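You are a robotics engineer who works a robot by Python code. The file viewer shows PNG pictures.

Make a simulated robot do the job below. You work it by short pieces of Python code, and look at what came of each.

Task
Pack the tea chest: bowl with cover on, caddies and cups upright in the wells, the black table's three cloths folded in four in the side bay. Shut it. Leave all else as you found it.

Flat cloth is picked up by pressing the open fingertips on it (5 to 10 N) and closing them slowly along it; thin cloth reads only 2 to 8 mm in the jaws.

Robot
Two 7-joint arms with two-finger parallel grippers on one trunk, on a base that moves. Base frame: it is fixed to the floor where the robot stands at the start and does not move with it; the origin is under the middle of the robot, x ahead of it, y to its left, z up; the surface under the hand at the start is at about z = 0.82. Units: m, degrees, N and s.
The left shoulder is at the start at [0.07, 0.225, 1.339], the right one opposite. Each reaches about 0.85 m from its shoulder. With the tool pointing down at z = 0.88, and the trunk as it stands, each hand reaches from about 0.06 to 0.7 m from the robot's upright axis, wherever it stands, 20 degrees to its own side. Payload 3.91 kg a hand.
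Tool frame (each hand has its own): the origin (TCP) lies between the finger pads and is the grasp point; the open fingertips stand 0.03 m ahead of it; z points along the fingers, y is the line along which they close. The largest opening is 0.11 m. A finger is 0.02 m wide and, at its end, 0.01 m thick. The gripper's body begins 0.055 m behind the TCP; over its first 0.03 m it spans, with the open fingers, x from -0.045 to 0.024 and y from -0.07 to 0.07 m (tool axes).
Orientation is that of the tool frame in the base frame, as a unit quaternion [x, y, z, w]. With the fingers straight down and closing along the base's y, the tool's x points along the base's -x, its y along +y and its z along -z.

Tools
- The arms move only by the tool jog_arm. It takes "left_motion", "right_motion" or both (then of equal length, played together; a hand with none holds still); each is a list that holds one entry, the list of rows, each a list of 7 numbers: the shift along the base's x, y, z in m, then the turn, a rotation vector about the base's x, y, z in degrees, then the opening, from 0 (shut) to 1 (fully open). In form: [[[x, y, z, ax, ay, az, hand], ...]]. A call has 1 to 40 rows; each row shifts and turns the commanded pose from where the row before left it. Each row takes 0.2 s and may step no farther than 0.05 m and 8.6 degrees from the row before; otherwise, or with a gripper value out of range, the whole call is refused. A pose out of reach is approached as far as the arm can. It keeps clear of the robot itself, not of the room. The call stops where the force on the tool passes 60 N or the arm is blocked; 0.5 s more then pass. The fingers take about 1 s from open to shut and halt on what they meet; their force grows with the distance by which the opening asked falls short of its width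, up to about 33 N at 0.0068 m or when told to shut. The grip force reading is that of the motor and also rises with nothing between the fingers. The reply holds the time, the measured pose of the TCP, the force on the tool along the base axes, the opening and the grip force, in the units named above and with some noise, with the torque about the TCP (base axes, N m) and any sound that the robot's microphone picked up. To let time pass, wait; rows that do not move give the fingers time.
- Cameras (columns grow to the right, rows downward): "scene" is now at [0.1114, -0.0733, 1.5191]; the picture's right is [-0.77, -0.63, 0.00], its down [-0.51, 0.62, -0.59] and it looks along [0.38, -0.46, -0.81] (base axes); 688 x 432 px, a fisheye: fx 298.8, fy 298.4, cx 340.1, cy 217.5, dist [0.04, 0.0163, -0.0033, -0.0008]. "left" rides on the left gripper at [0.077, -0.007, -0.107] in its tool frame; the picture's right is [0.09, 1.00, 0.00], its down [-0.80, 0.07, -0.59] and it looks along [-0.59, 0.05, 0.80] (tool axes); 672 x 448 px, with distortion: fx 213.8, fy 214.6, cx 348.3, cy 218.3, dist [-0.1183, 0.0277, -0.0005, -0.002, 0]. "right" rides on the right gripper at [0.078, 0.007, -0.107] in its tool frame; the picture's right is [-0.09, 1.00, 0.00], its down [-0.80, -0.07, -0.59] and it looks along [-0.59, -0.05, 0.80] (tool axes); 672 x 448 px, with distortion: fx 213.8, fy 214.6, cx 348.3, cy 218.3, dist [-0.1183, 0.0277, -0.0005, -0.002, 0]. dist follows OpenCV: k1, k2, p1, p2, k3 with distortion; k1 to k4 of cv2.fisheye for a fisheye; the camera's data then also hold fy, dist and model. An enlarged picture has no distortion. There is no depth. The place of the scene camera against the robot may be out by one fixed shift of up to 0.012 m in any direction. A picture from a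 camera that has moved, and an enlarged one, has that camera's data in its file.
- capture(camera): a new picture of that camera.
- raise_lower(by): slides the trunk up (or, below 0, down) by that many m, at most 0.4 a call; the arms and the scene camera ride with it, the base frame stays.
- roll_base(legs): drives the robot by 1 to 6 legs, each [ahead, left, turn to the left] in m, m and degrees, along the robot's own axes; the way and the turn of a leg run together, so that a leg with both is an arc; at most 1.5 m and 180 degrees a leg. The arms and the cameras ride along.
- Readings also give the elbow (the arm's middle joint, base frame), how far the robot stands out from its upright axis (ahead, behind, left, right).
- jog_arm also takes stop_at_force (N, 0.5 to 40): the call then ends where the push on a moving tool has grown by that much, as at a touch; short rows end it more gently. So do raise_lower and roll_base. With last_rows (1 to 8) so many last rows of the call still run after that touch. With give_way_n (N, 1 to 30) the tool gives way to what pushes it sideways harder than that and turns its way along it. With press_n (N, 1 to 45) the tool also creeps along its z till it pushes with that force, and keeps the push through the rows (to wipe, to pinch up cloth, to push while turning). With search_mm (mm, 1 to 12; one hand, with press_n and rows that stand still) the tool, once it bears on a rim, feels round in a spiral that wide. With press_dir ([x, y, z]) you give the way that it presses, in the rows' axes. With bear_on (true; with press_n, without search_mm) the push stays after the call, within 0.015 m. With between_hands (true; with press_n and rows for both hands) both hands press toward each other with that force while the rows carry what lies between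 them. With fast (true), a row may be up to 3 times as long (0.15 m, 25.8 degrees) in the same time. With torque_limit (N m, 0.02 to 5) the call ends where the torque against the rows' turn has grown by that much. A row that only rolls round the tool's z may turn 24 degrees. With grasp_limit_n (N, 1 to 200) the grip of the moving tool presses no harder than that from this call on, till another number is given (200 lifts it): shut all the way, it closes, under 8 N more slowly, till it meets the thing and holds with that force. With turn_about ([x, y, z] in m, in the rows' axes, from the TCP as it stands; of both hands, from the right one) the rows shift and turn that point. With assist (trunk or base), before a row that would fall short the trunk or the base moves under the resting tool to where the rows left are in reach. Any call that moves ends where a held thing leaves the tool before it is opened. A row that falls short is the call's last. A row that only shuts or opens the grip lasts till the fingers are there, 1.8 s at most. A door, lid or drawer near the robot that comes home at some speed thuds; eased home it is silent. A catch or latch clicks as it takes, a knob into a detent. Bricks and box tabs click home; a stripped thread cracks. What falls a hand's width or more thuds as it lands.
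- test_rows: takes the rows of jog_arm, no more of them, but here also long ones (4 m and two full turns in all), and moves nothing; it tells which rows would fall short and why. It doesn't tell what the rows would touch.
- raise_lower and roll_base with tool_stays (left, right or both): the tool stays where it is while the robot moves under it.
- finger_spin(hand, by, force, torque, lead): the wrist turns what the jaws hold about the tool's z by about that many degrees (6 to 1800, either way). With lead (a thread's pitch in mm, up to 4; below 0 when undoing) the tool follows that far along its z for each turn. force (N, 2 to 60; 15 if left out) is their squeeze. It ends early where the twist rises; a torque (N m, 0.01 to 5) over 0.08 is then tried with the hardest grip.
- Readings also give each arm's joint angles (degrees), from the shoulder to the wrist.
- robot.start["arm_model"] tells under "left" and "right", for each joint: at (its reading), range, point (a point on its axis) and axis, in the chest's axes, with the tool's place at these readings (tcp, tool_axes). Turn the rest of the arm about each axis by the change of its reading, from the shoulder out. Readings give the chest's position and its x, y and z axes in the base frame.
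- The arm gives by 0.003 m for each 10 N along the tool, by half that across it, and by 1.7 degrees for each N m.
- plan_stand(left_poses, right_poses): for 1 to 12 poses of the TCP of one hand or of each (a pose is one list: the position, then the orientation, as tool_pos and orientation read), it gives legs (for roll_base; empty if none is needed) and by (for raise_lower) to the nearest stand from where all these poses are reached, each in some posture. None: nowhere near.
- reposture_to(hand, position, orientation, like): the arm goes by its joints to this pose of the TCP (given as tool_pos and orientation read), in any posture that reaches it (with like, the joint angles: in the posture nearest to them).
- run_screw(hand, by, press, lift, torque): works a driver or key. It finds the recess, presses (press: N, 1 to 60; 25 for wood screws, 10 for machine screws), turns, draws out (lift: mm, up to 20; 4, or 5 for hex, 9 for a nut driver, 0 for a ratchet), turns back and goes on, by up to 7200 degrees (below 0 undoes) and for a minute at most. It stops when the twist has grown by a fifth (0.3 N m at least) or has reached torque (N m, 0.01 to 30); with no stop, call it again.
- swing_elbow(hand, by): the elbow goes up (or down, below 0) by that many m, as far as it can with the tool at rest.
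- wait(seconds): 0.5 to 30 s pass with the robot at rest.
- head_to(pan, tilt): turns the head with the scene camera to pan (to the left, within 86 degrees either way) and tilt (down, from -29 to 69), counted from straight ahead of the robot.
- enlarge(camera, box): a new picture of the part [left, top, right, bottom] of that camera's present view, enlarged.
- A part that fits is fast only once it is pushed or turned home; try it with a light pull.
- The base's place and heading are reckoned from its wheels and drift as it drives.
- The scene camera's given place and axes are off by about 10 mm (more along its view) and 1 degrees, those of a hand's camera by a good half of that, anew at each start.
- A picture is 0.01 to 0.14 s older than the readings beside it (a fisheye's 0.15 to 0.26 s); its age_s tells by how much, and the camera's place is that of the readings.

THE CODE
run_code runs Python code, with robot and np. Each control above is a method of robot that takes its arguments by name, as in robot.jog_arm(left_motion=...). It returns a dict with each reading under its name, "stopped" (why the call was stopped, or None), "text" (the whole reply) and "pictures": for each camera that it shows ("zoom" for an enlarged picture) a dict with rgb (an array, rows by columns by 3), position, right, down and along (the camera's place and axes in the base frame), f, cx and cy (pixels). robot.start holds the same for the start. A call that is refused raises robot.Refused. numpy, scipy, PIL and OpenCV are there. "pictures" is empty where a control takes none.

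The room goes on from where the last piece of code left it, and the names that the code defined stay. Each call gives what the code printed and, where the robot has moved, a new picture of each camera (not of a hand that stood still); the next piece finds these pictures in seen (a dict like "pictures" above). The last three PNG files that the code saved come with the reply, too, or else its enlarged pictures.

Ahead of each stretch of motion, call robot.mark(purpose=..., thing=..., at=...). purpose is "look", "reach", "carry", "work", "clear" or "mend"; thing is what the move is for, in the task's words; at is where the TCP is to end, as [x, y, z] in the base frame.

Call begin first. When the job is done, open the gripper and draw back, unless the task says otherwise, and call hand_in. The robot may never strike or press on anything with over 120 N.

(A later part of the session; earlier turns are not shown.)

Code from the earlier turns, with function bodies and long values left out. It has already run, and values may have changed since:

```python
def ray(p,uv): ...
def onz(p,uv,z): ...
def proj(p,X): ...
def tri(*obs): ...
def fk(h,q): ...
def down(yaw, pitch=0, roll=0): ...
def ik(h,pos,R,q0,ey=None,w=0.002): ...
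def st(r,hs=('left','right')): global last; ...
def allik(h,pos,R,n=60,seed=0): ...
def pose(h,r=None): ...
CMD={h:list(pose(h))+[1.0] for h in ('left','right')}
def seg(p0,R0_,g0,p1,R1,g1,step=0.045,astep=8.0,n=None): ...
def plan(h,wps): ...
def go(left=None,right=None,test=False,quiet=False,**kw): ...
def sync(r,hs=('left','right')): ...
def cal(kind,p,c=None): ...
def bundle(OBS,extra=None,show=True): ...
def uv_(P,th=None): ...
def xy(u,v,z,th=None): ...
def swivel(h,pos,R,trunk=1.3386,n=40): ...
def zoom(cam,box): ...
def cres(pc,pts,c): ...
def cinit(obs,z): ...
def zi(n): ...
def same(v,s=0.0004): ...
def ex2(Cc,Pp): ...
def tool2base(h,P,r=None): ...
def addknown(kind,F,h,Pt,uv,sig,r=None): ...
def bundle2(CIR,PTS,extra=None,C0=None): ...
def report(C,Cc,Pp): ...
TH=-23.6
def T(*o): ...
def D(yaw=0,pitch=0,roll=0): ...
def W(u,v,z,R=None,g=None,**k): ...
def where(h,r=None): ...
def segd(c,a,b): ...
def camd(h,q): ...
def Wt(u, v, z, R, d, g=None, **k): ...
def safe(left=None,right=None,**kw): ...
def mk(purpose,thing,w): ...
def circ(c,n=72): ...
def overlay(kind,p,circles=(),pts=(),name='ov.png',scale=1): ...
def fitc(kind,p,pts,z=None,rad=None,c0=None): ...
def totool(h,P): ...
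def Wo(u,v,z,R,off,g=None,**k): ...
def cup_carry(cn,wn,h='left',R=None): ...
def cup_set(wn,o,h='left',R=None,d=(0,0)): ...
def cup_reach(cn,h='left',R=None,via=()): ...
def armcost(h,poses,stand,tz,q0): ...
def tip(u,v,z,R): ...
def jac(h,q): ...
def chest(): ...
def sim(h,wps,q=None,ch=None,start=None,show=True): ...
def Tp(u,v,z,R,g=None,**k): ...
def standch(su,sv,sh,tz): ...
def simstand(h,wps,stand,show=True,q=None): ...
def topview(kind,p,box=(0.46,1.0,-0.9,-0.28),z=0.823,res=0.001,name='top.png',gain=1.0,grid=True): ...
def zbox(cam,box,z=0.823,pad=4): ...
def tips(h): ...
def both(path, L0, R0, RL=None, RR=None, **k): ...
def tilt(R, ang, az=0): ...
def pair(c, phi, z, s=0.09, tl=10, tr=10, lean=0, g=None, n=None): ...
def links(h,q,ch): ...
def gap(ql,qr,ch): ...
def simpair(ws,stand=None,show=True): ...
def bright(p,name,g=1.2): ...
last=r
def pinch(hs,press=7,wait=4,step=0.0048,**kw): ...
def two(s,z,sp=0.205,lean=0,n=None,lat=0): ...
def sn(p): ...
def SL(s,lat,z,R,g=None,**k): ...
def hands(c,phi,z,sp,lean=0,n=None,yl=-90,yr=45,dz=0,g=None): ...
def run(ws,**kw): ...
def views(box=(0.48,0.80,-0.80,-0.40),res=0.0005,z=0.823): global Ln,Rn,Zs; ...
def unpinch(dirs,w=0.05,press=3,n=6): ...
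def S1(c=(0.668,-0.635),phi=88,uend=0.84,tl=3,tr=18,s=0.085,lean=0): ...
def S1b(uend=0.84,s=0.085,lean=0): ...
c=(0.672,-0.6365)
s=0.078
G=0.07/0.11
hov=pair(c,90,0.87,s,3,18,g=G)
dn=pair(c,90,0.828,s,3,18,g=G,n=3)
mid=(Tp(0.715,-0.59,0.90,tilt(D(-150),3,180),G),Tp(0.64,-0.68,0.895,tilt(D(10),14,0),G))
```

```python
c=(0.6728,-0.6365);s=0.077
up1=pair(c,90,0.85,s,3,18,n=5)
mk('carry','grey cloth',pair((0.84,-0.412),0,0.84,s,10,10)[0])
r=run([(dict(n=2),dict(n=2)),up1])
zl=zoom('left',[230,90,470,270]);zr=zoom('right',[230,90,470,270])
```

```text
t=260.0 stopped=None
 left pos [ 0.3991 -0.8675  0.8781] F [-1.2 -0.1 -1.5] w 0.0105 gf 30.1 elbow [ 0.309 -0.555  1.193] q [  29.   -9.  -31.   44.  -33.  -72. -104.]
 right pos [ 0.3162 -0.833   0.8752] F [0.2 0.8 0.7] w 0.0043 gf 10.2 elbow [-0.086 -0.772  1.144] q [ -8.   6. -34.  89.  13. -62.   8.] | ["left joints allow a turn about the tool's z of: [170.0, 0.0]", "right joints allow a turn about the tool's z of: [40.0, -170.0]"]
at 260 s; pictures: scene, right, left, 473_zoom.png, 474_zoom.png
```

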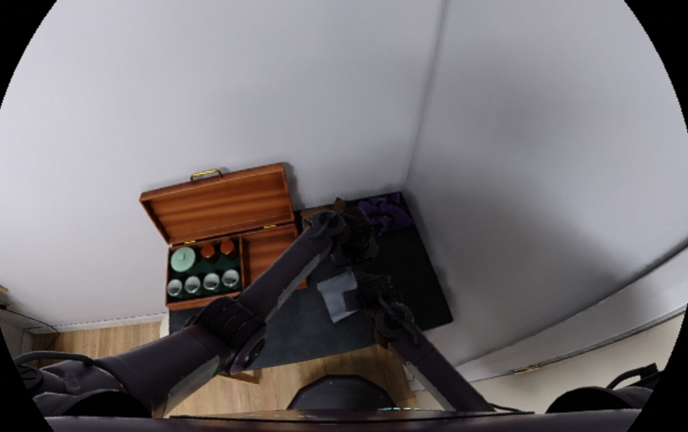

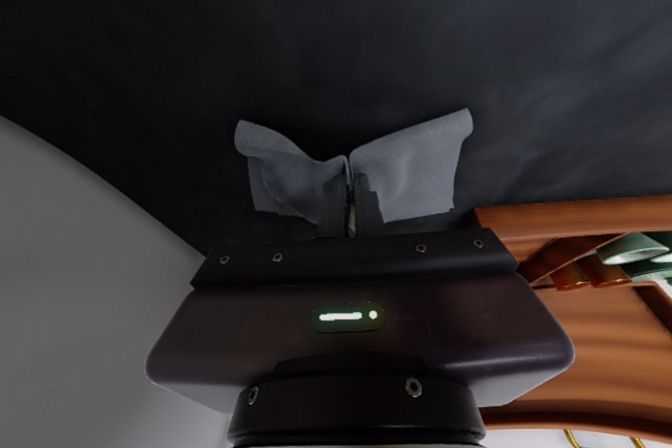

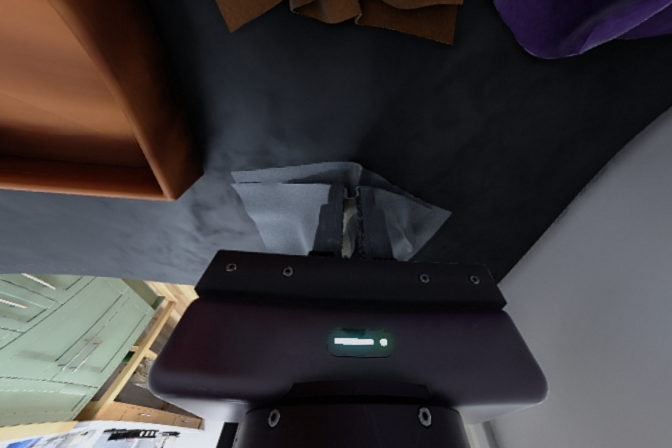

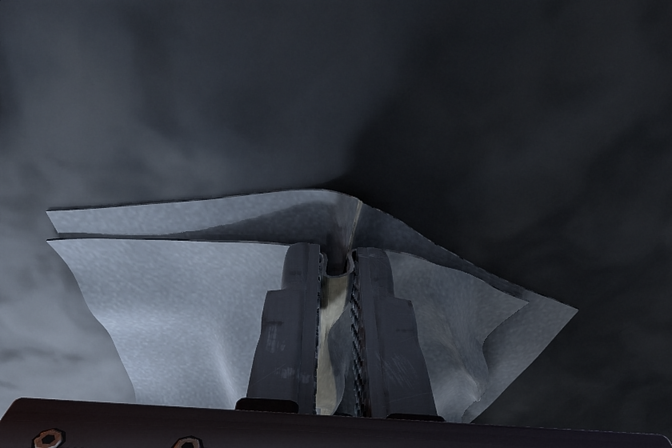

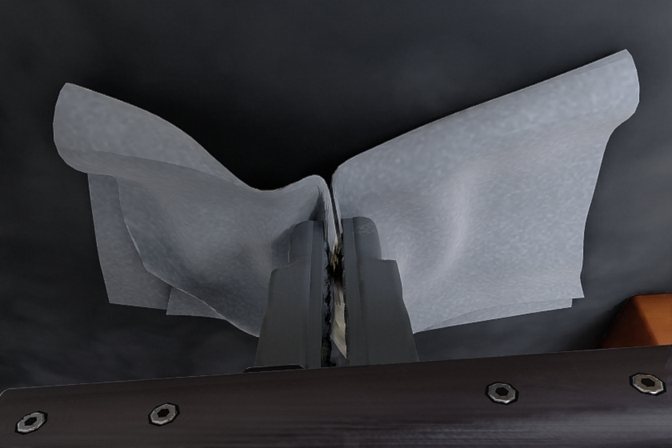

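```python
pl=cal('left',zl)
print(uv_(onz(pl,[[48,210],[330,190],[358,202],[577,310],[48,240],[527,300]],0.823)).round(3))
z1=zoom('left',[310,145,390,225]);z2=zoom('right',[310,140,390,220])
z3=zbox('scene',(0.58,0.78,-0.75,-0.5))
```

```text
[[ 0.712 -0.532  0.823]
 [ 0.728 -0.633  0.823]
 [ 0.725 -0.643  0.823]
 [ 0.684 -0.74   0.823]
 [ 0.699 -0.529  0.823]
 [ 0.688 -0.718  0.823]]
at 260 s; pictures: 476_zoom.png, 477_zoom.png, 479_zoom.png
```

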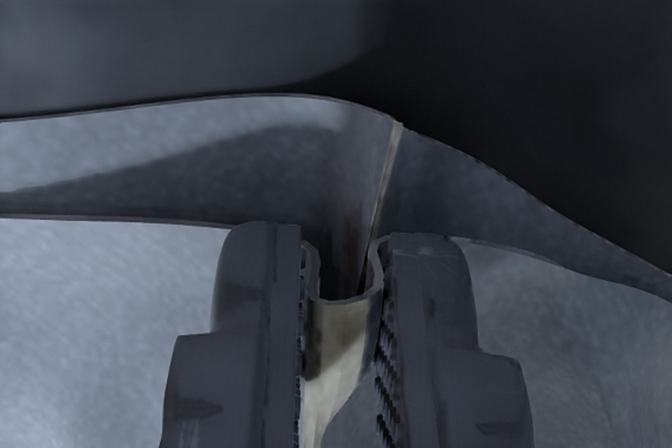

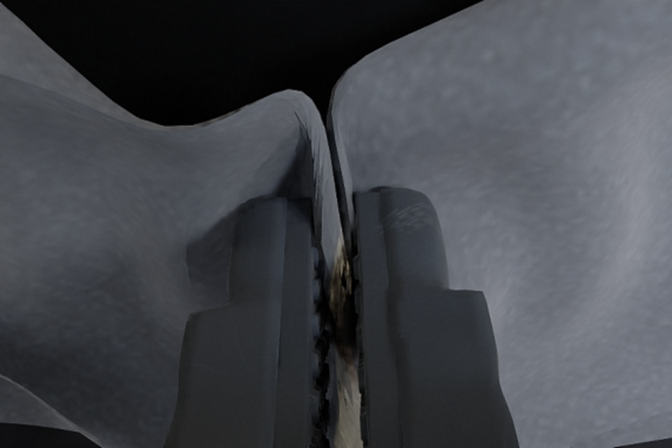

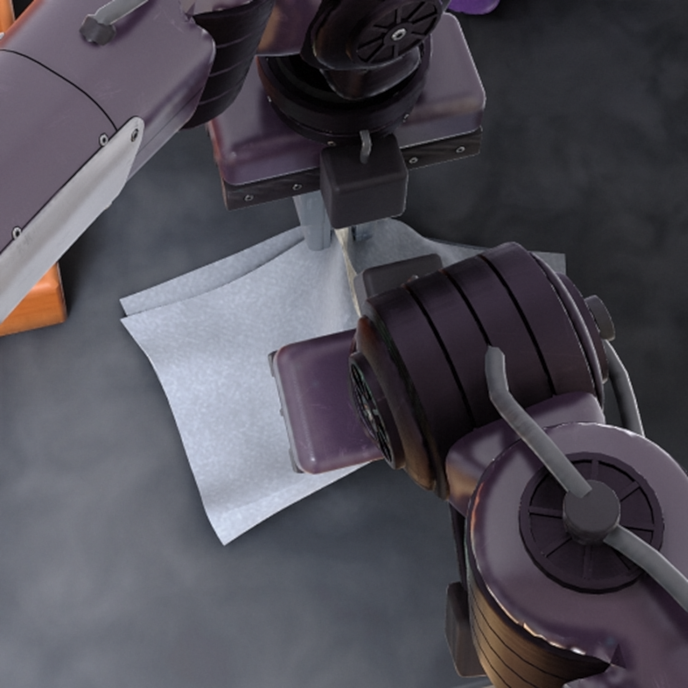

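```python
dn=pair((0.675,-0.6365),90,0.826,s,3,18,n=4)
mk('mend','grey cloth',dn[0])
op=(dict(g=0.046/0.11,n=4),dict(n=4))
r=run([dn,op])
zl=zoom('left',[230,100,470,270])
pl=cal('left',zl);topview('left',zl,(0.66,0.76,-0.76,-0.52),0.823,0.00025,'a.png');bright(zl,'b.png',1.0)
print(tips('left'),tips('right'))
```

```text
t=261.7 stopped=None
 left pos [ 0.4009 -0.8687  0.8544] F [-0.3 -0.3  0.4] w 0.0455 gf 0.1 elbow [ 0.314 -0.57   1.205] q [  32.  -11.  -33.   34.  -29.  -66. -106.]
 right pos [ 0.3189 -0.8339  0.8534] F [-0.9 -0.3  7.1] w 0.0043 gf 10.6 elbow [-0.077 -0.77   1.143] q [ -7.   4. -33.  84.  12. -58.   9.] | ["left joints allow a turn about the tool's z of: [90.0, 0.0]", "right joints allow a turn about the tool's z of: [40.0, -170.0]"]
[ 0.7134 -0.6356  0.8244] [ 0.6352 -0.6365  0.8248]
at 262 s; pictures: scene, right, left, a.png, b.png
```

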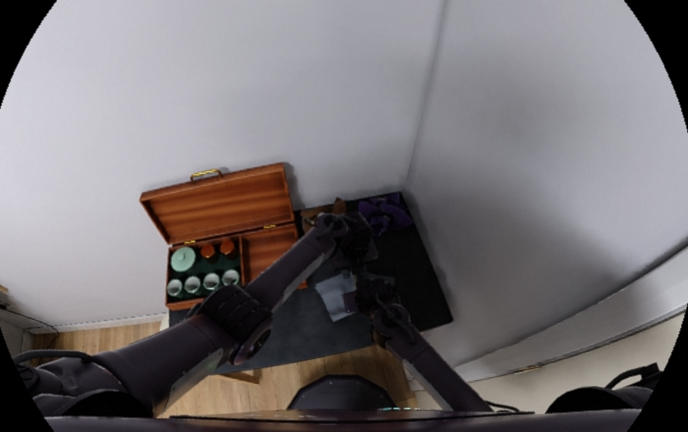

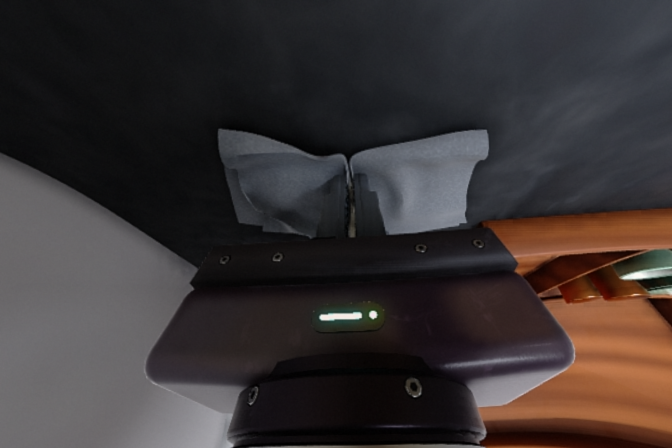

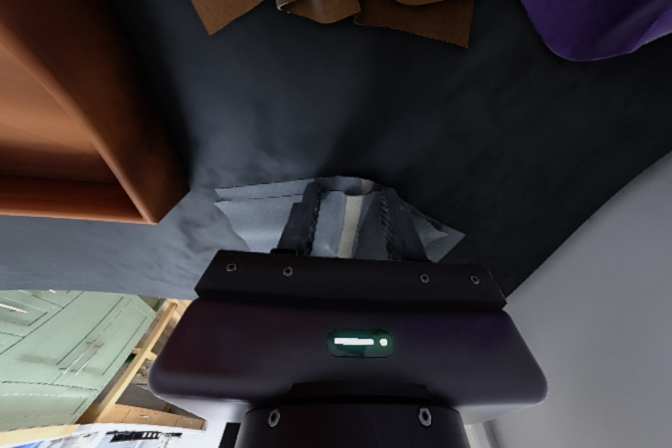

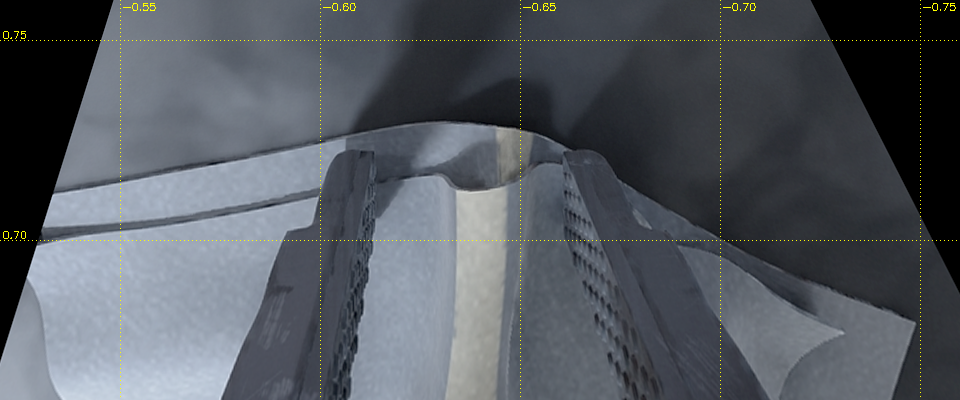

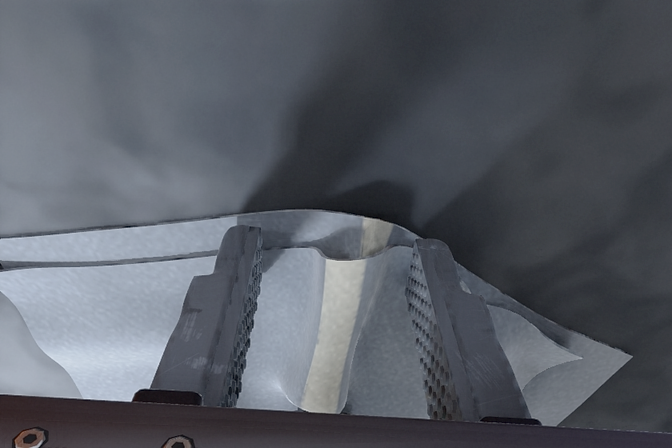

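```python
mk('mend','grey cloth',CMD['left'][0])
r=pinch(('left',),press=7,wait=3,press_dir=[0,0,-1])
z1=zoom('left',[310,145,390,225])
```

```text
t=271.5 stopped=None
 left pos [ 0.4006 -0.8705  0.8524] F [-1.1  0.3  6.4] w 0.0043 gf 7.2 elbow [ 0.315 -0.574  1.208] q [  33.  -11.  -33.   32.  -29.  -65. -106.] | ["left joints allow a turn about the tool's z of: [90.0, 0.0]"]
left tips [ 0.714  -0.6374  0.8224]
at 272 s; pictures: scene, left, 485_zoom.png
```

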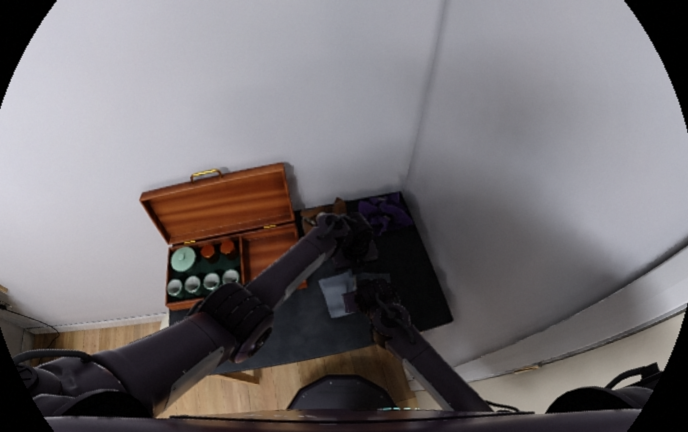

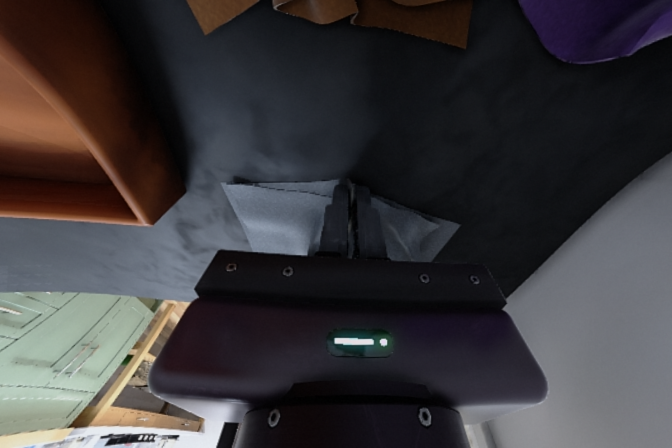

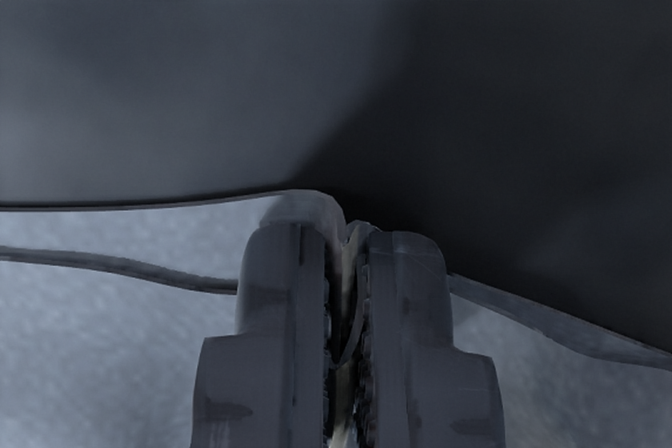

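```python
c=(0.6748,-0.6368);s=0.079
up1=pair(c,90,0.86,s,3,18,n=5)
mk('carry','grey cloth',pair((0.84,-0.412),0,0.84,s,10,10)[0])
r=run([up1])
zl=zoom('left',[230,90,470,270]);zr=zoom('right',[230,90,470,270])
```

```text
t=273.0 stopped=None
 left pos [ 0.4015 -0.8672  0.8867] F [-2.2 -0.1 -1. ] w 0.0043 gf 7.0 elbow [ 0.311 -0.554  1.194] q [  29.   -9.  -30.   45.  -36.  -74. -102.]
 right pos [ 0.3173 -0.8335  0.8857] F [-0.9  0.7  0.4] w 0.0043 gf 10.6 elbow [-0.087 -0.774  1.144] q [ -8.   6. -34.  91.  13. -64.   8.] | ["left joints allow a turn about the tool's z of: [170.0, -10.0]", "right joints allow a turn about the tool's z of: [50.0, -170.0]"]
at 273 s; pictures: scene, right, left, 489_zoom.png, 490_zoom.png
```

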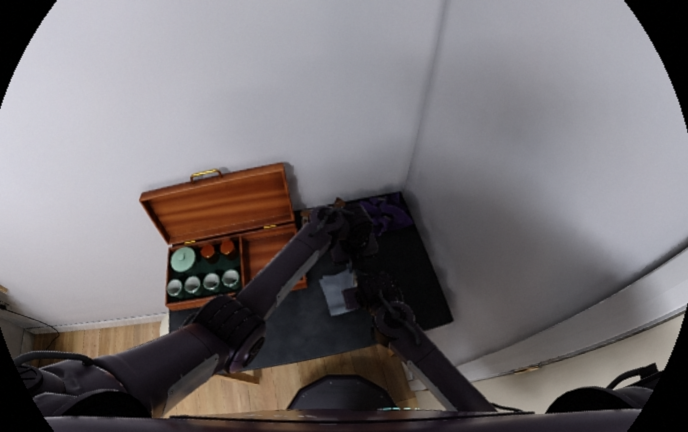

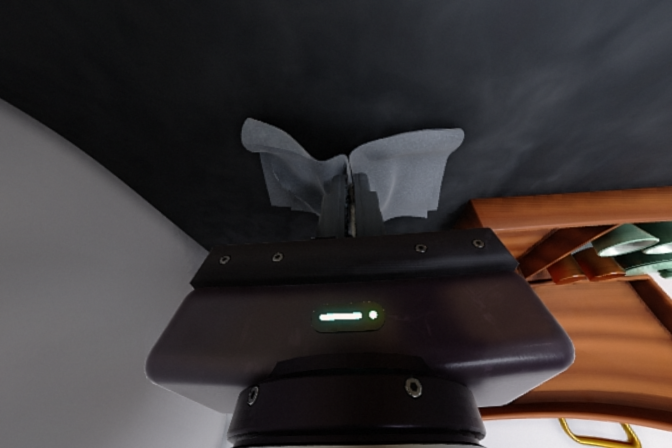

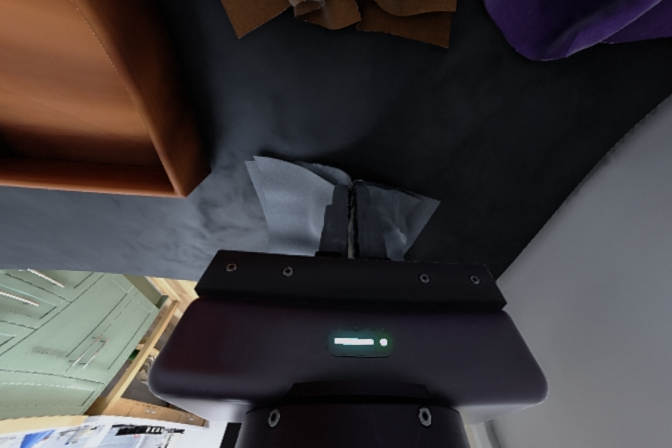

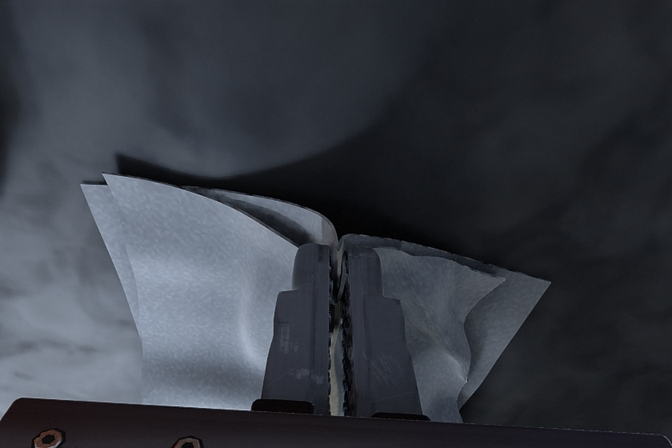

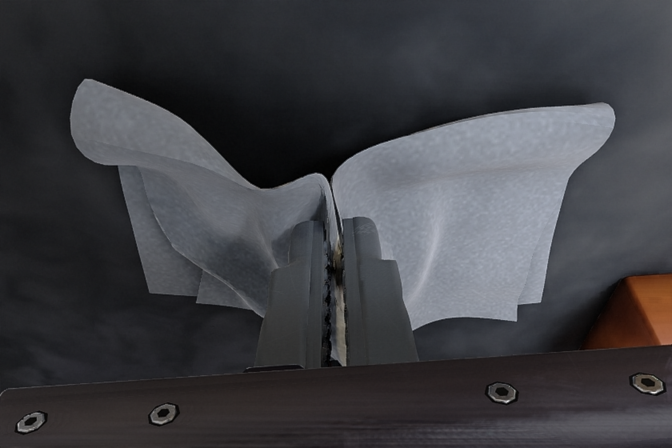

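```python
ws=[pair(c,90,0.925,s,3,18,n=4),pair((0.66,-0.62),68,0.955,s,6,15,n=4),pair((0.64,-0.60),40,0.965,s,9,12,n=5),pair((0.625,-0.585),13.4,0.965,s,10,10,n=5)]
simpair(ws)
go([w[0] for w in ws],[w[1] for w in ws],test=True);
```

```text
l [26, -11, -22, 58, -43, -88, -99] wall 0.178 cam 0.114 err 0.000 | r [-8, 9, -35, 103, 16, -74, 7] wall 0.070 cam 0.097 err 0.000 | gap 0.020
 l [15, -14, -12, 74, -40, -99, -89] wall 0.183 cam 0.112 err 0.000 | r [-12, 2, -23, 109, -3, -82, -10] wall 0.073 cam 0.087 err 0.000 | gap 0.020
 l [3, -15, -9, 91, -32, -101, -74] wall 0.223 cam 0.105 err 0.000 | r [-12, -7, -14, 108, -19, -90, -33] wall 0.111 cam 0.084 err 0.000 | gap 0.020
 l [-8, -11, -12, 104, -23, -96, -56] wall 0.278 cam 0.096 err 0.000 | r [-8, -12, -9, 103, -31, -97, -52] wall 0.123 cam 0.085 err 0.000 | gap 0.018
18 rows: every row is in reach
at 273 s; pictures: scene
```

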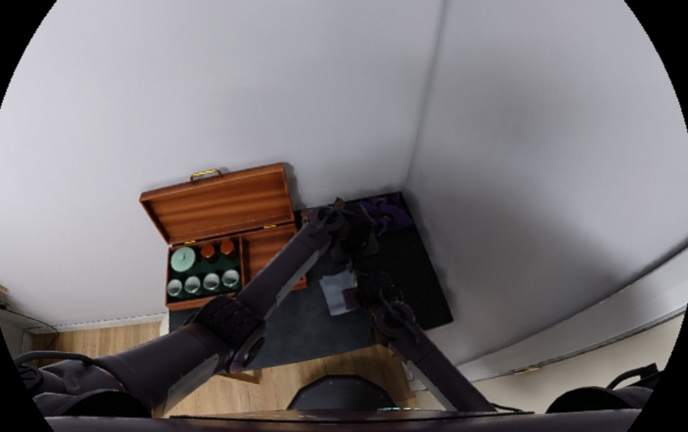

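```python
r=run(ws)
print(tips('left'),tips('right'))
zl=zoom('left',[250,90,450,270]);zr=zoom('right',[250,90,450,270]);z3=zbox('scene',(0.55,0.75,-0.72,-0.45),z=0.92)
```

```text
t=279.9 stopped=None
 left pos [ 0.3658 -0.7476  0.9924] F [-1.5 -1.2 -1.3] w 0.0043 gf 6.3 elbow [ 0.485 -0.442  1.307] q [ 59.  31. -89.  99. -68. -23.  60.]
 right pos [ 0.3112 -0.8212  0.9915] F [0.3 0.2 0.6] w 0.0043 gf 10.2 elbow [-0.045 -0.715  1.148] q [ -9.  -9. -15. 104. -15. -95. -62.] | ["left joints allow a turn about the tool's z of: [260.0, -120.0]", "right joints allow a turn about the tool's z of: [50.0, 0.0]"]
[ 0.6331 -0.5438  0.9629] [ 0.6153 -0.623   0.9619]
at 280 s; pictures: scene, right, left, 496_zoom.png, 497_zoom.png, 499_zoom.png
```

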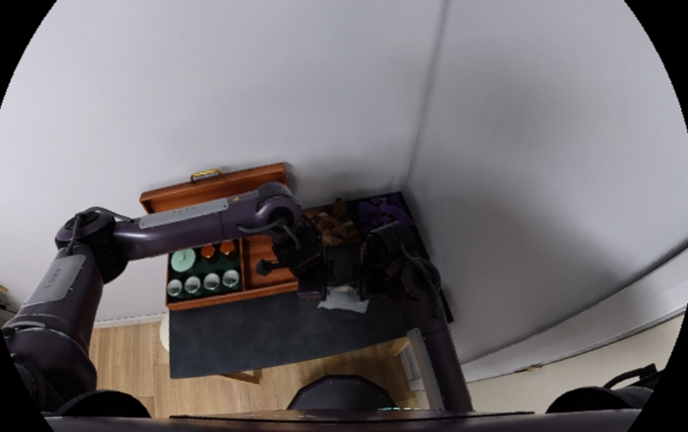

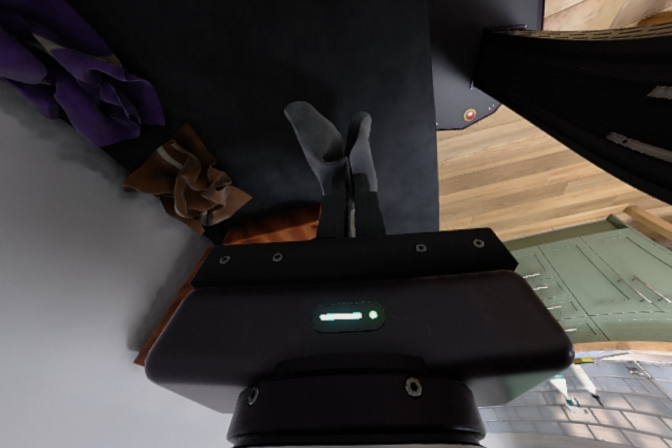

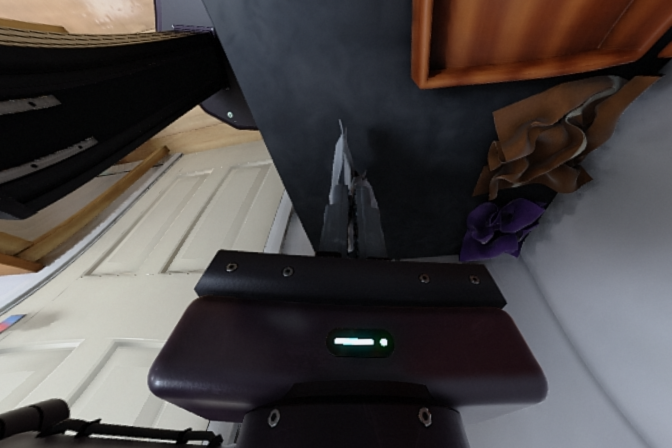

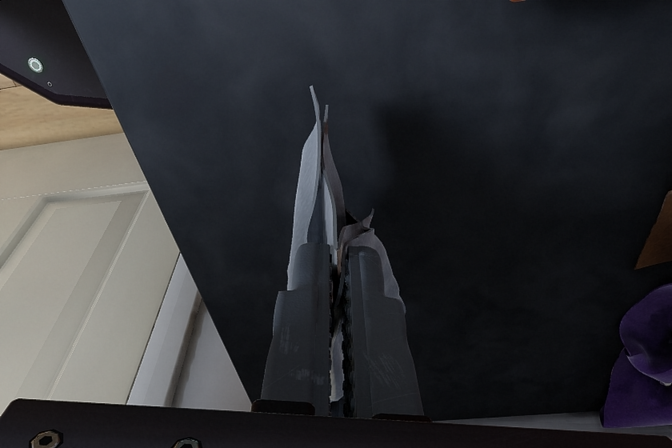

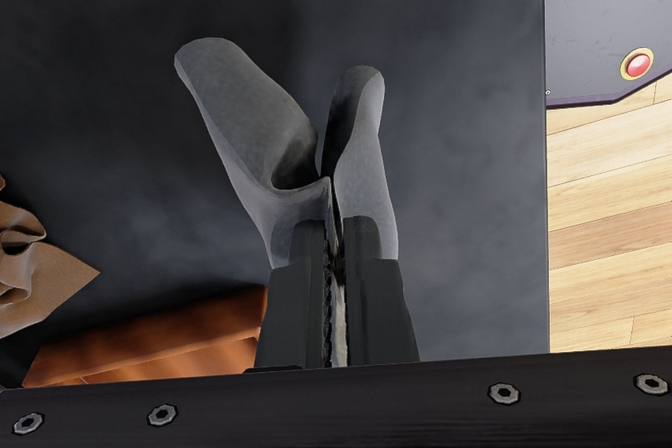

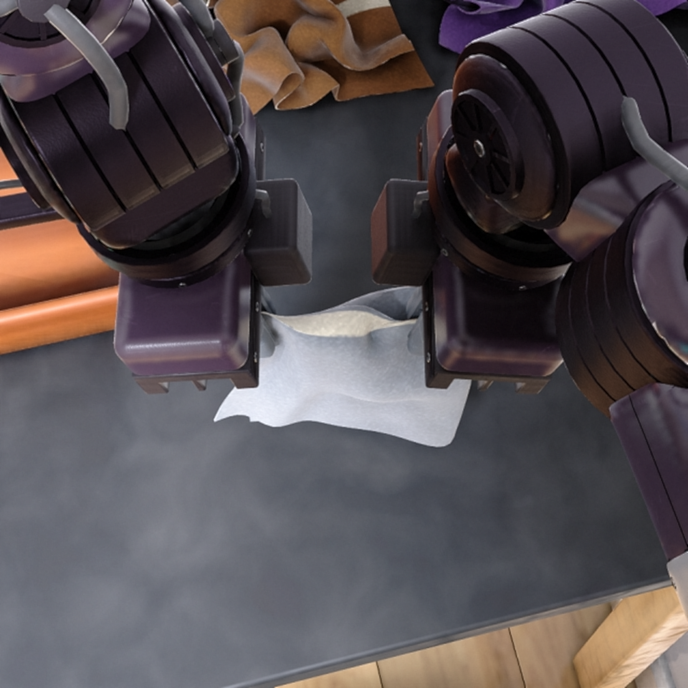

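```python
def stand():
    x,y,h=last['robot x, y, heading'];return (*uv_(np.array([x,y,0]))[0][:2].round(4),round(h-TH,2))
def leg_to(su,sv,sh):
    u0,v0,h0=stand();a=np.radians(-(h0+(sh-h0)/2));d=np.array([su-u0,sv-v0])
    return [float(np.cos(a)*d[0]-np.sin(a)*d[1]),float(np.sin(a)*d[0]+np.cos(a)*d[1]),float(sh-h0)]
def resync(r,hs=('left','right')):
    sync(r,hs)
print(stand(),leg_to(0.29,-0.43,0))
r=robot.roll_base(legs=[leg_to(0.29,-0.43,0)]);st(r);sync(r)
print(stand(),tips('left'),tips('right'))
views((0.6,0.95,-0.6,-0.25),z=0.8615)
```

```text
(np.float64(0.2439), np.float64(-0.4939), -13.4) [0.03832990684307679, 0.06884212548578854, 13.4]
t=283.0 stopped=None
 left pos [ 0.4712 -0.6196  0.9925] F [-2.5 -1.  -1. ] w 0.0043 gf 6.4 elbow [ 0.514 -0.296  1.308] q [ 59.  31. -89.  99. -68. -23.  60.]
 right pos [ 0.4353 -0.7035  0.9917] F [1.7 1.8 3.3] w 0.0043 gf 10.6 elbow [ 0.06  -0.7    1.146] q [ -8.  -6. -22. 105.   8. -95. -77.] | []
(np.float64(0.2938), np.float64(-0.4256), 0.2) [ 0.6797 -0.3845  0.963 ] [ 0.6807 -0.4653  0.9621]
at 283 s; pictures: scene, right, left, a.png, b.png, c.png
```

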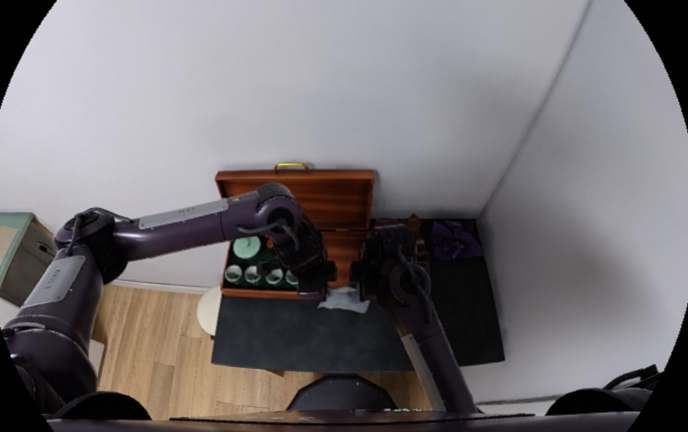

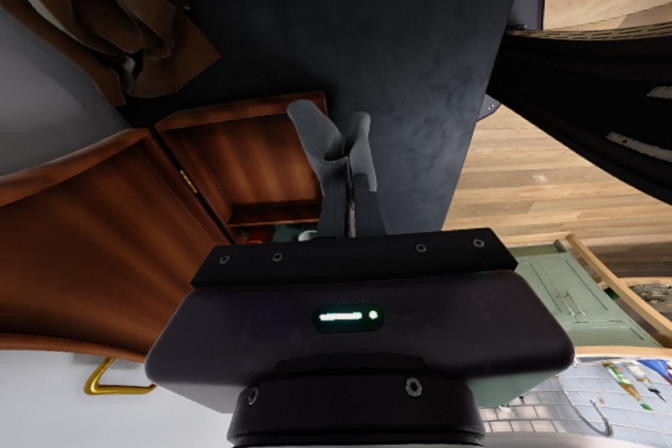

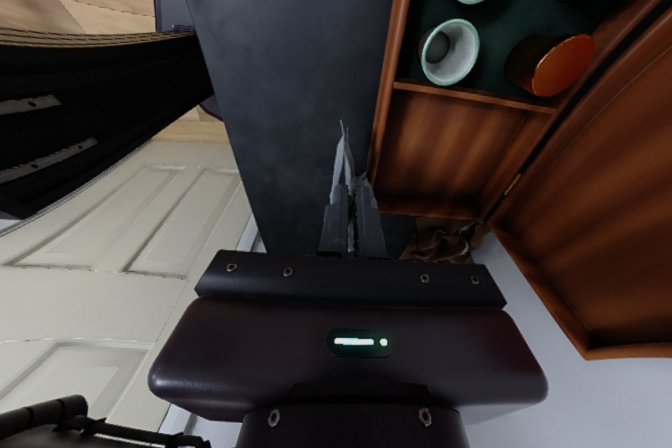

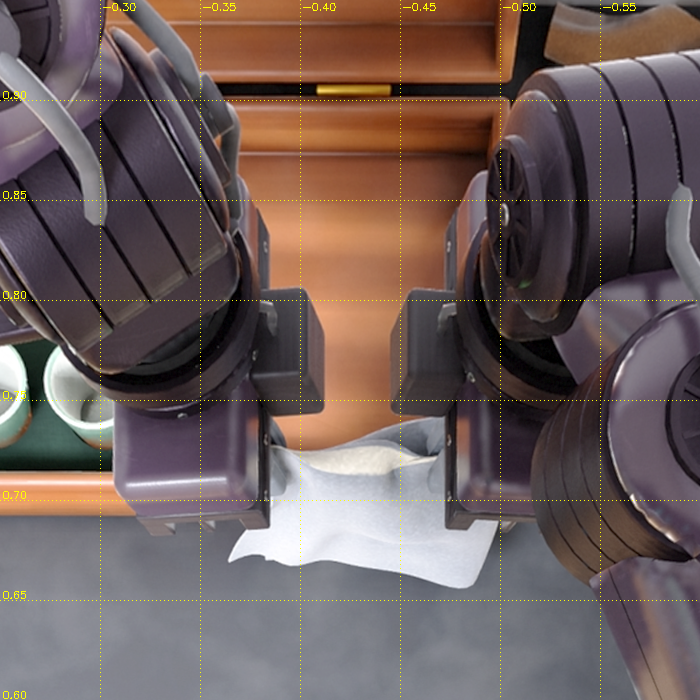

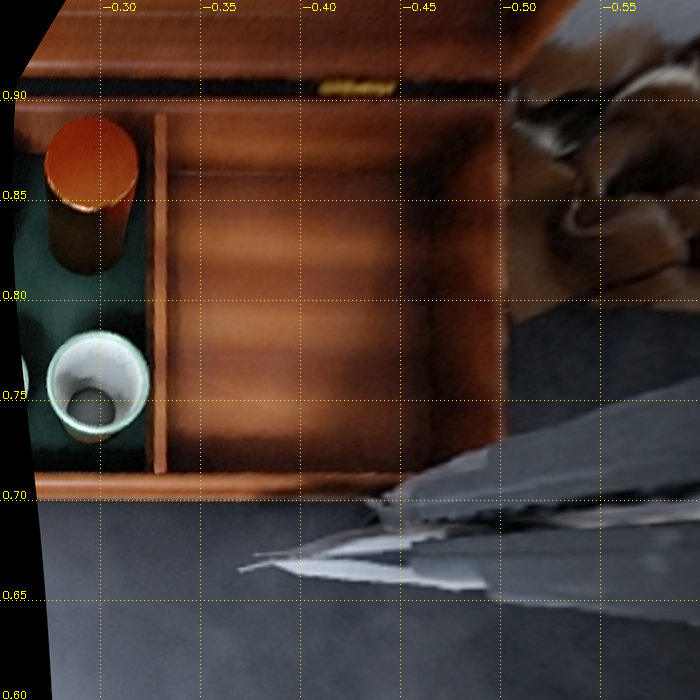

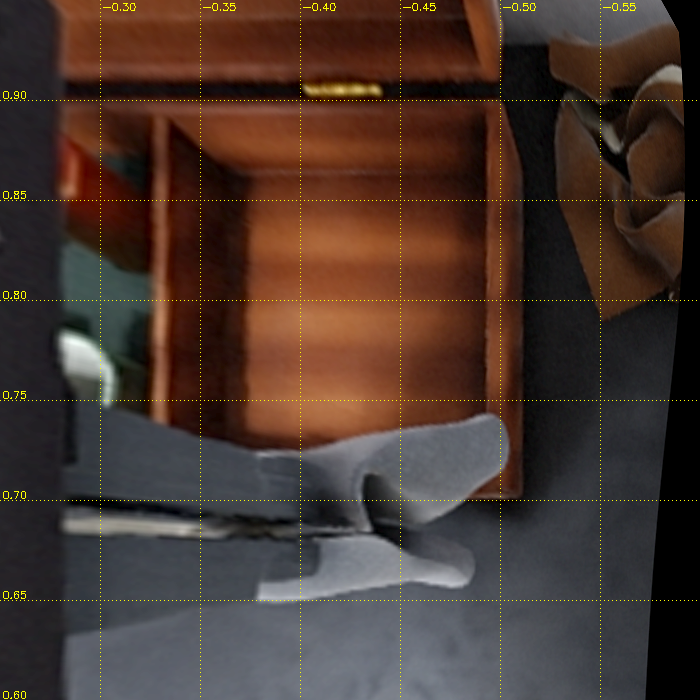

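```python
vc=-0.403
ws=[pair((0.648,vc),0,0.948,s,10,10,n=3),pair((0.655,vc),0,0.925,s,10,10,n=2),pair((0.72,vc),0,0.915,s,10,10,n=4),pair((0.77,vc),0,0.89,s,10,10,n=4),pair((0.808,vc),0,0.862,s,10,10,n=4),pair((0.836,vc),0,0.84,s,10,10,n=4)]
simpair(ws)
go([w[0] for w in ws],[w[1] for w in ws],test=True);
```

```text
l [57, 36, -91, 103, -65, -26, 59] wall 0.493 cam 0.114 err 0.000 | r [-12, -4, -26, 105, 9, -92, -74] wall 0.206 cam 0.109 err 0.000 | gap 0.018
 l [55, 34, -92, 99, -62, -26, 55] wall 0.505 cam 0.114 err 0.000 | r [-12, -5, -24, 101, 8, -88, -75] wall 0.209 cam 0.110 err 0.000 | gap 0.018
 l [58, 29, -91, 84, -61, -20, 48] wall 0.505 cam 0.114 err 0.000 | r [-1, -10, -18, 88, 6, -87, -78] wall 0.218 cam 0.111 err 0.000 | gap 0.018
 l [59, 22, -92, 68, -59, -14, 40] wall 0.505 cam 0.114 err 0.000 | r [9, -13, -13, 73, 5, -82, -80] wall 0.239 cam 0.112 err 0.000 | gap 0.018
 l [59, 13, -94, 49, -56, -8, 32] wall 0.505 cam 0.114 err 0.000 | r [19, -15, -8, 57, 3, -75, -81] wall 0.250 cam 0.113 err 0.000 | gap 0.018
 l [58, 1, -97, 26, -54, 1, 24] wall 0.505 cam 0.114 err 0.000 | r [28, -15, -5, 40, 2, -68, -81] wall 0.254 cam 0.114 err 0.000 | gap 0.018
21 rows: right hand would fall short: row 8 (row 8: the arm would meet the robot's body; short by 0.007 m and 0.0 degrees; another posture of the arm reaches the last pose; with assist the robot looks for a place from which the rows are in reach)
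at 283 s; pictures: scene
```

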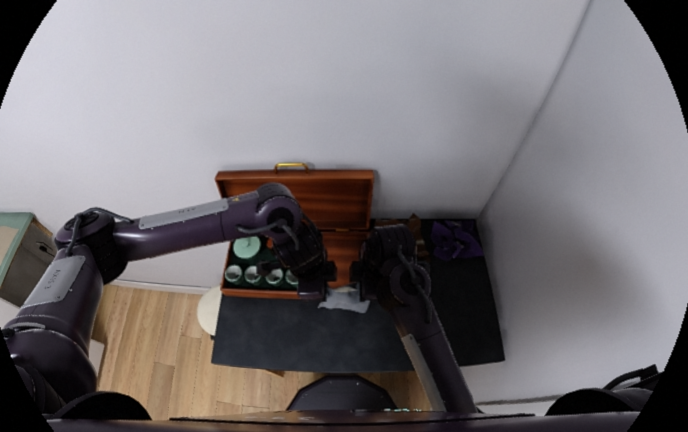

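```python
def lay(vc,tl,tr,s,zf=0.84,uf=0.836):
    return [pair((0.648,vc),0,0.948,s,tl,tr,n=3),pair((0.655,vc),0,0.925,s,tl,tr,n=2),pair((0.72,vc),0,0.915,s,tl,tr,n=4),pair((0.77,vc),0,0.89,s,tl,tr,n=4),pair((0.808,vc),0,0.862,s,tl,tr,n=4),pair((uf,vc),0,zf,s,tl,tr,n=4)]
for tl,tr in ((6,14),(3,17)):
    ws=lay(vc,tl,tr,s);simpair(ws)
    go([w[0] for w in ws],[w[1] for w in ws],test=True);
```

```text
l [58, 32, -92, 102, -70, -28, 63] wall 0.488 cam 0.114 err 0.000 | r [-15, -9, -20, 106, 7, -90, -80] wall 0.218 cam 0.110 err 0.000 | gap 0.018
 l [56, 31, -93, 97, -66, -28, 59] wall 0.489 cam 0.114 err 0.000 | r [-14, -10, -18, 102, 6, -87, -81] wall 0.232 cam 0.112 err 0.000 | gap 0.018
 l [59, 26, -92, 83, -65, -22, 51] wall 0.490 cam 0.114 err 0.000 | r [-2, -14, -13, 89, 5, -86, -83] wall 0.239 cam 0.112 err 0.000 | gap 0.018
 l [60, 19, -93, 66, -62, -16, 42] wall 0.490 cam 0.114 err 0.000 | r [8, -16, -7, 74, 4, -81, -85] wall 0.255 cam 0.113 err 0.000 | gap 0.018
 l [59, 10, -95, 47, -58, -10, 34] wall 0.490 cam 0.114 err 0.000 | r [18, -16, -2, 58, 3, -75, -85] wall 0.261 cam 0.113 err 0.000 | gap 0.018
 l [58, -3, -98, 21, -56, -1, 25] wall 0.490 cam 0.114 err 0.000 | r [28, -16, 1, 41, 1, -67, -85] wall 0.258 cam 0.114 err 0.000 | gap 0.018
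21 rows: right hand would fall short: row 3, 4, 5, 6, 7, 8, 9, 10, 11, 12, 13, 14, 15, 16, 17, 18, 19, 20, 21 (row 3: the arm would meet the robot's body; short by 0.004 m and 0.0 degrees; another posture of the arm reaches the last pose; with assist the robot looks for a place from which the rows are in reach)
 l [59, 29, -93, 100, -73, -29, 67] wall 0.478 cam 0.114 err 0.000 | r [-17, -13, -16, 107, 6, -90, -84] wall 0.223 cam 0.110 err 0.000 | gap 0.018
 l [57, 28, -94, 96, -70, -29, 62] wall 0.478 cam 0.114 err 0.000 | r [-16, -14, -14, 102, 5, -86, -85] wall 0.252 cam 0.113 err 0.000 | gap 0.018
 l [60, 23, -93, 81, -68, -23, 53] wall 0.478 cam 0.114 err 0.000 | r [-3, -17, -8, 89, 4, -86, -87] wall 0.257 cam 0.113 err 0.000 | gap 0.018
 l [60, 16, -94, 64, -64, -18, 44] wall 0.478 cam 0.114 err 0.000 | r [7, -18, -3, 74, 3, -81, -88] wall 0.268 cam 0.113 err 0.000 | gap 0.018
 l [60, 7, -96, 45, -60, -12, 35] wall 0.478 cam 0.114 err 0.000 | r [18, -18, 2, 58, 2, -75, -89] wall 0.267 cam 0.114 err 0.000 | gap 0.018
 l [58, -8, -100, 14, -57, -1, 24] wall 0.478 cam 0.114 err 0.000 | r [27, -17, 6, 41, 1, -67, -89] wall 0.260 cam 0.114 err 0.000 | gap 0.018
21 rows: right hand would fall short: row 3, 4, 5, 6, 7, 8, 9, 10, 11, 12, 13, 14, 15, 16, 17, 18, 19, 20, 21 (row 3: the arm would meet the robot's body; short by 0.014 m and 2.0 degrees; another posture of the arm reaches the last pose; with assist the robot looks for a place from which the rows are in reach)
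at 283 s; pictures: scene
```

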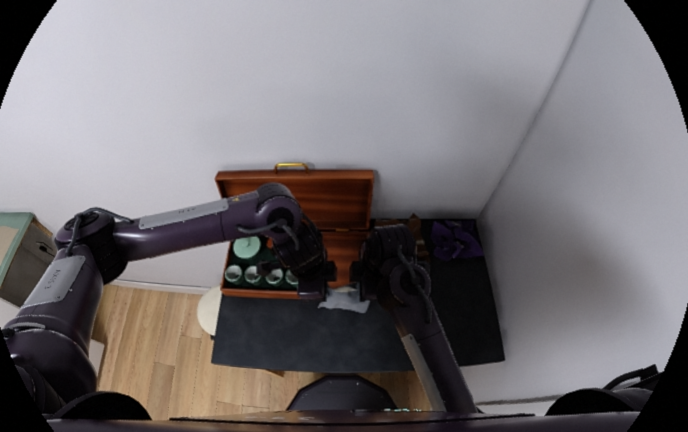

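```python
for tl,tr in ((13,7),(16,4)):
    ws=lay(vc,tl,tr,s);simpair(ws)
    go([w[0] for w in ws],[w[1] for w in ws],test=True);
```

```text
l [56, 38, -90, 104, -62, -25, 56] wall 0.497 cam 0.114 err 0.000 | r [-10, -1, -30, 105, 10, -93, -70] wall 0.191 cam 0.106 err 0.000 | gap 0.018
 l [54, 37, -92, 100, -58, -24, 52] wall 0.516 cam 0.114 err 0.000 | r [-9, -2, -28, 100, 9, -90, -71] wall 0.194 cam 0.108 err 0.000 | gap 0.018
 l [57, 31, -90, 85, -59, -18, 46] wall 0.516 cam 0.114 err 0.000 | r [1, -8, -22, 87, 7, -88, -75] wall 0.203 cam 0.109 err 0.000 | gap 0.018
 l [58, 24, -91, 69, -57, -12, 38] wall 0.516 cam 0.114 err 0.000 | r [10, -11, -17, 72, 6, -83, -77] wall 0.228 cam 0.111 err 0.000 | gap 0.018
 l [58, 15, -93, 50, -54, -5, 31] wall 0.516 cam 0.114 err 0.000 | r [20, -13, -13, 56, 4, -76, -77] wall 0.242 cam 0.113 err 0.000 | gap 0.018
 l [58, 3, -96, 28, -53, 3, 24] wall 0.516 cam 0.114 err 0.000 | r [29, -14, -9, 38, 3, -68, -77] wall 0.251 cam 0.113 err 0.000 | gap 0.018
21 rows: every row is in reach
 l [54, 41, -90, 105, -58, -23, 53] wall 0.501 cam 0.114 err 0.000 | r [-7, 1, -34, 104, 11, -95, -67] wall 0.179 cam 0.104 err 0.000 | gap 0.018
 l [53, 39, -91, 101, -55, -22, 49] wall 0.522 cam 0.114 err 0.000 | r [-7, 0, -33, 99, 10, -91, -68] wall 0.182 cam 0.105 err 0.000 | gap 0.018
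 l [56, 33, -90, 86, -56, -16, 44] wall 0.522 cam 0.114 err 0.000 | r [3, -6, -26, 86, 8, -89, -71] wall 0.192 cam 0.107 err 0.000 | gap 0.018
 l [57, 25, -91, 70, -55, -10, 37] wall 0.522 cam 0.114 err 0.000 | r [12, -10, -21, 71, 6, -84, -73] wall 0.219 cam 0.109 err 0.000 | gap 0.018
 l [57, 16, -92, 51, -53, -3, 30] wall 0.522 cam 0.114 err 0.000 | r [21, -12, -17, 54, 4, -76, -74] wall 0.236 cam 0.112 err 0.000 | gap 0.018
 l [57, 5, -96, 30, -51, 6, 23] wall 0.522 cam 0.114 err 0.000 | r [31, -14, -13, 37, 3, -68, -74] wall 0.248 cam 0.113 err 0.000 | gap 0.018
21 rows: right hand would fall short: row 16 (row 16: the arm would meet the robot's body; short by 0.012 m and 0.0 degrees; another posture of the arm reaches the last pose; with assist the robot looks for a place from which the rows are in reach)
at 283 s; pictures: scene
```

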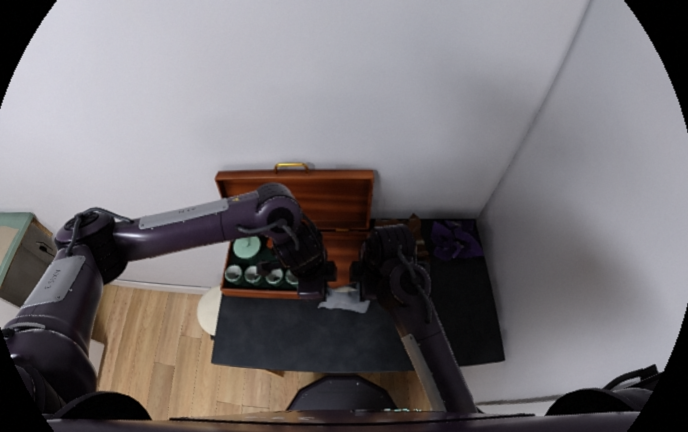

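```python
ws=lay(vc,13,7,s)
mk('carry','grey cloth',ws[-1][0])
r=run(ws[:4]);print(tips('left'),tips('right'))
zl=zoom('left',[230,70,450,270]);zr=zoom('right',[250,70,470,270]);z3=zbox('scene',(0.66,0.88,-0.52,-0.3),z=0.86)
```

```text
t=287.4 stopped=None
 left pos [ 0.5623 -0.6369  0.919 ] F [-2.3 -2.5  0.7] w 0.0043 gf 6.4 elbow [ 0.507 -0.327  1.29 ] q [ 57.  25. -90.  70. -57. -13.  38.]
 right pos [ 0.5271 -0.7196  0.919 ] F [ 0.3 -0.1  0.4] w 0.0043 gf 10.6 elbow [ 0.158 -0.729  1.156] q [ 11.  -8. -16.  72. -17. -82. -56.] | ["left joints allow a turn about the tool's z of: [170.0, -160.0]", "right joints allow a turn about the tool's z of: [0.0, -250.0]"]
[ 0.7703 -0.3653  0.8898] [ 0.7712 -0.4446  0.8892]
at 287 s; pictures: scene, right, left, 517_zoom.png, 518_zoom.png, 520_zoom.png
```

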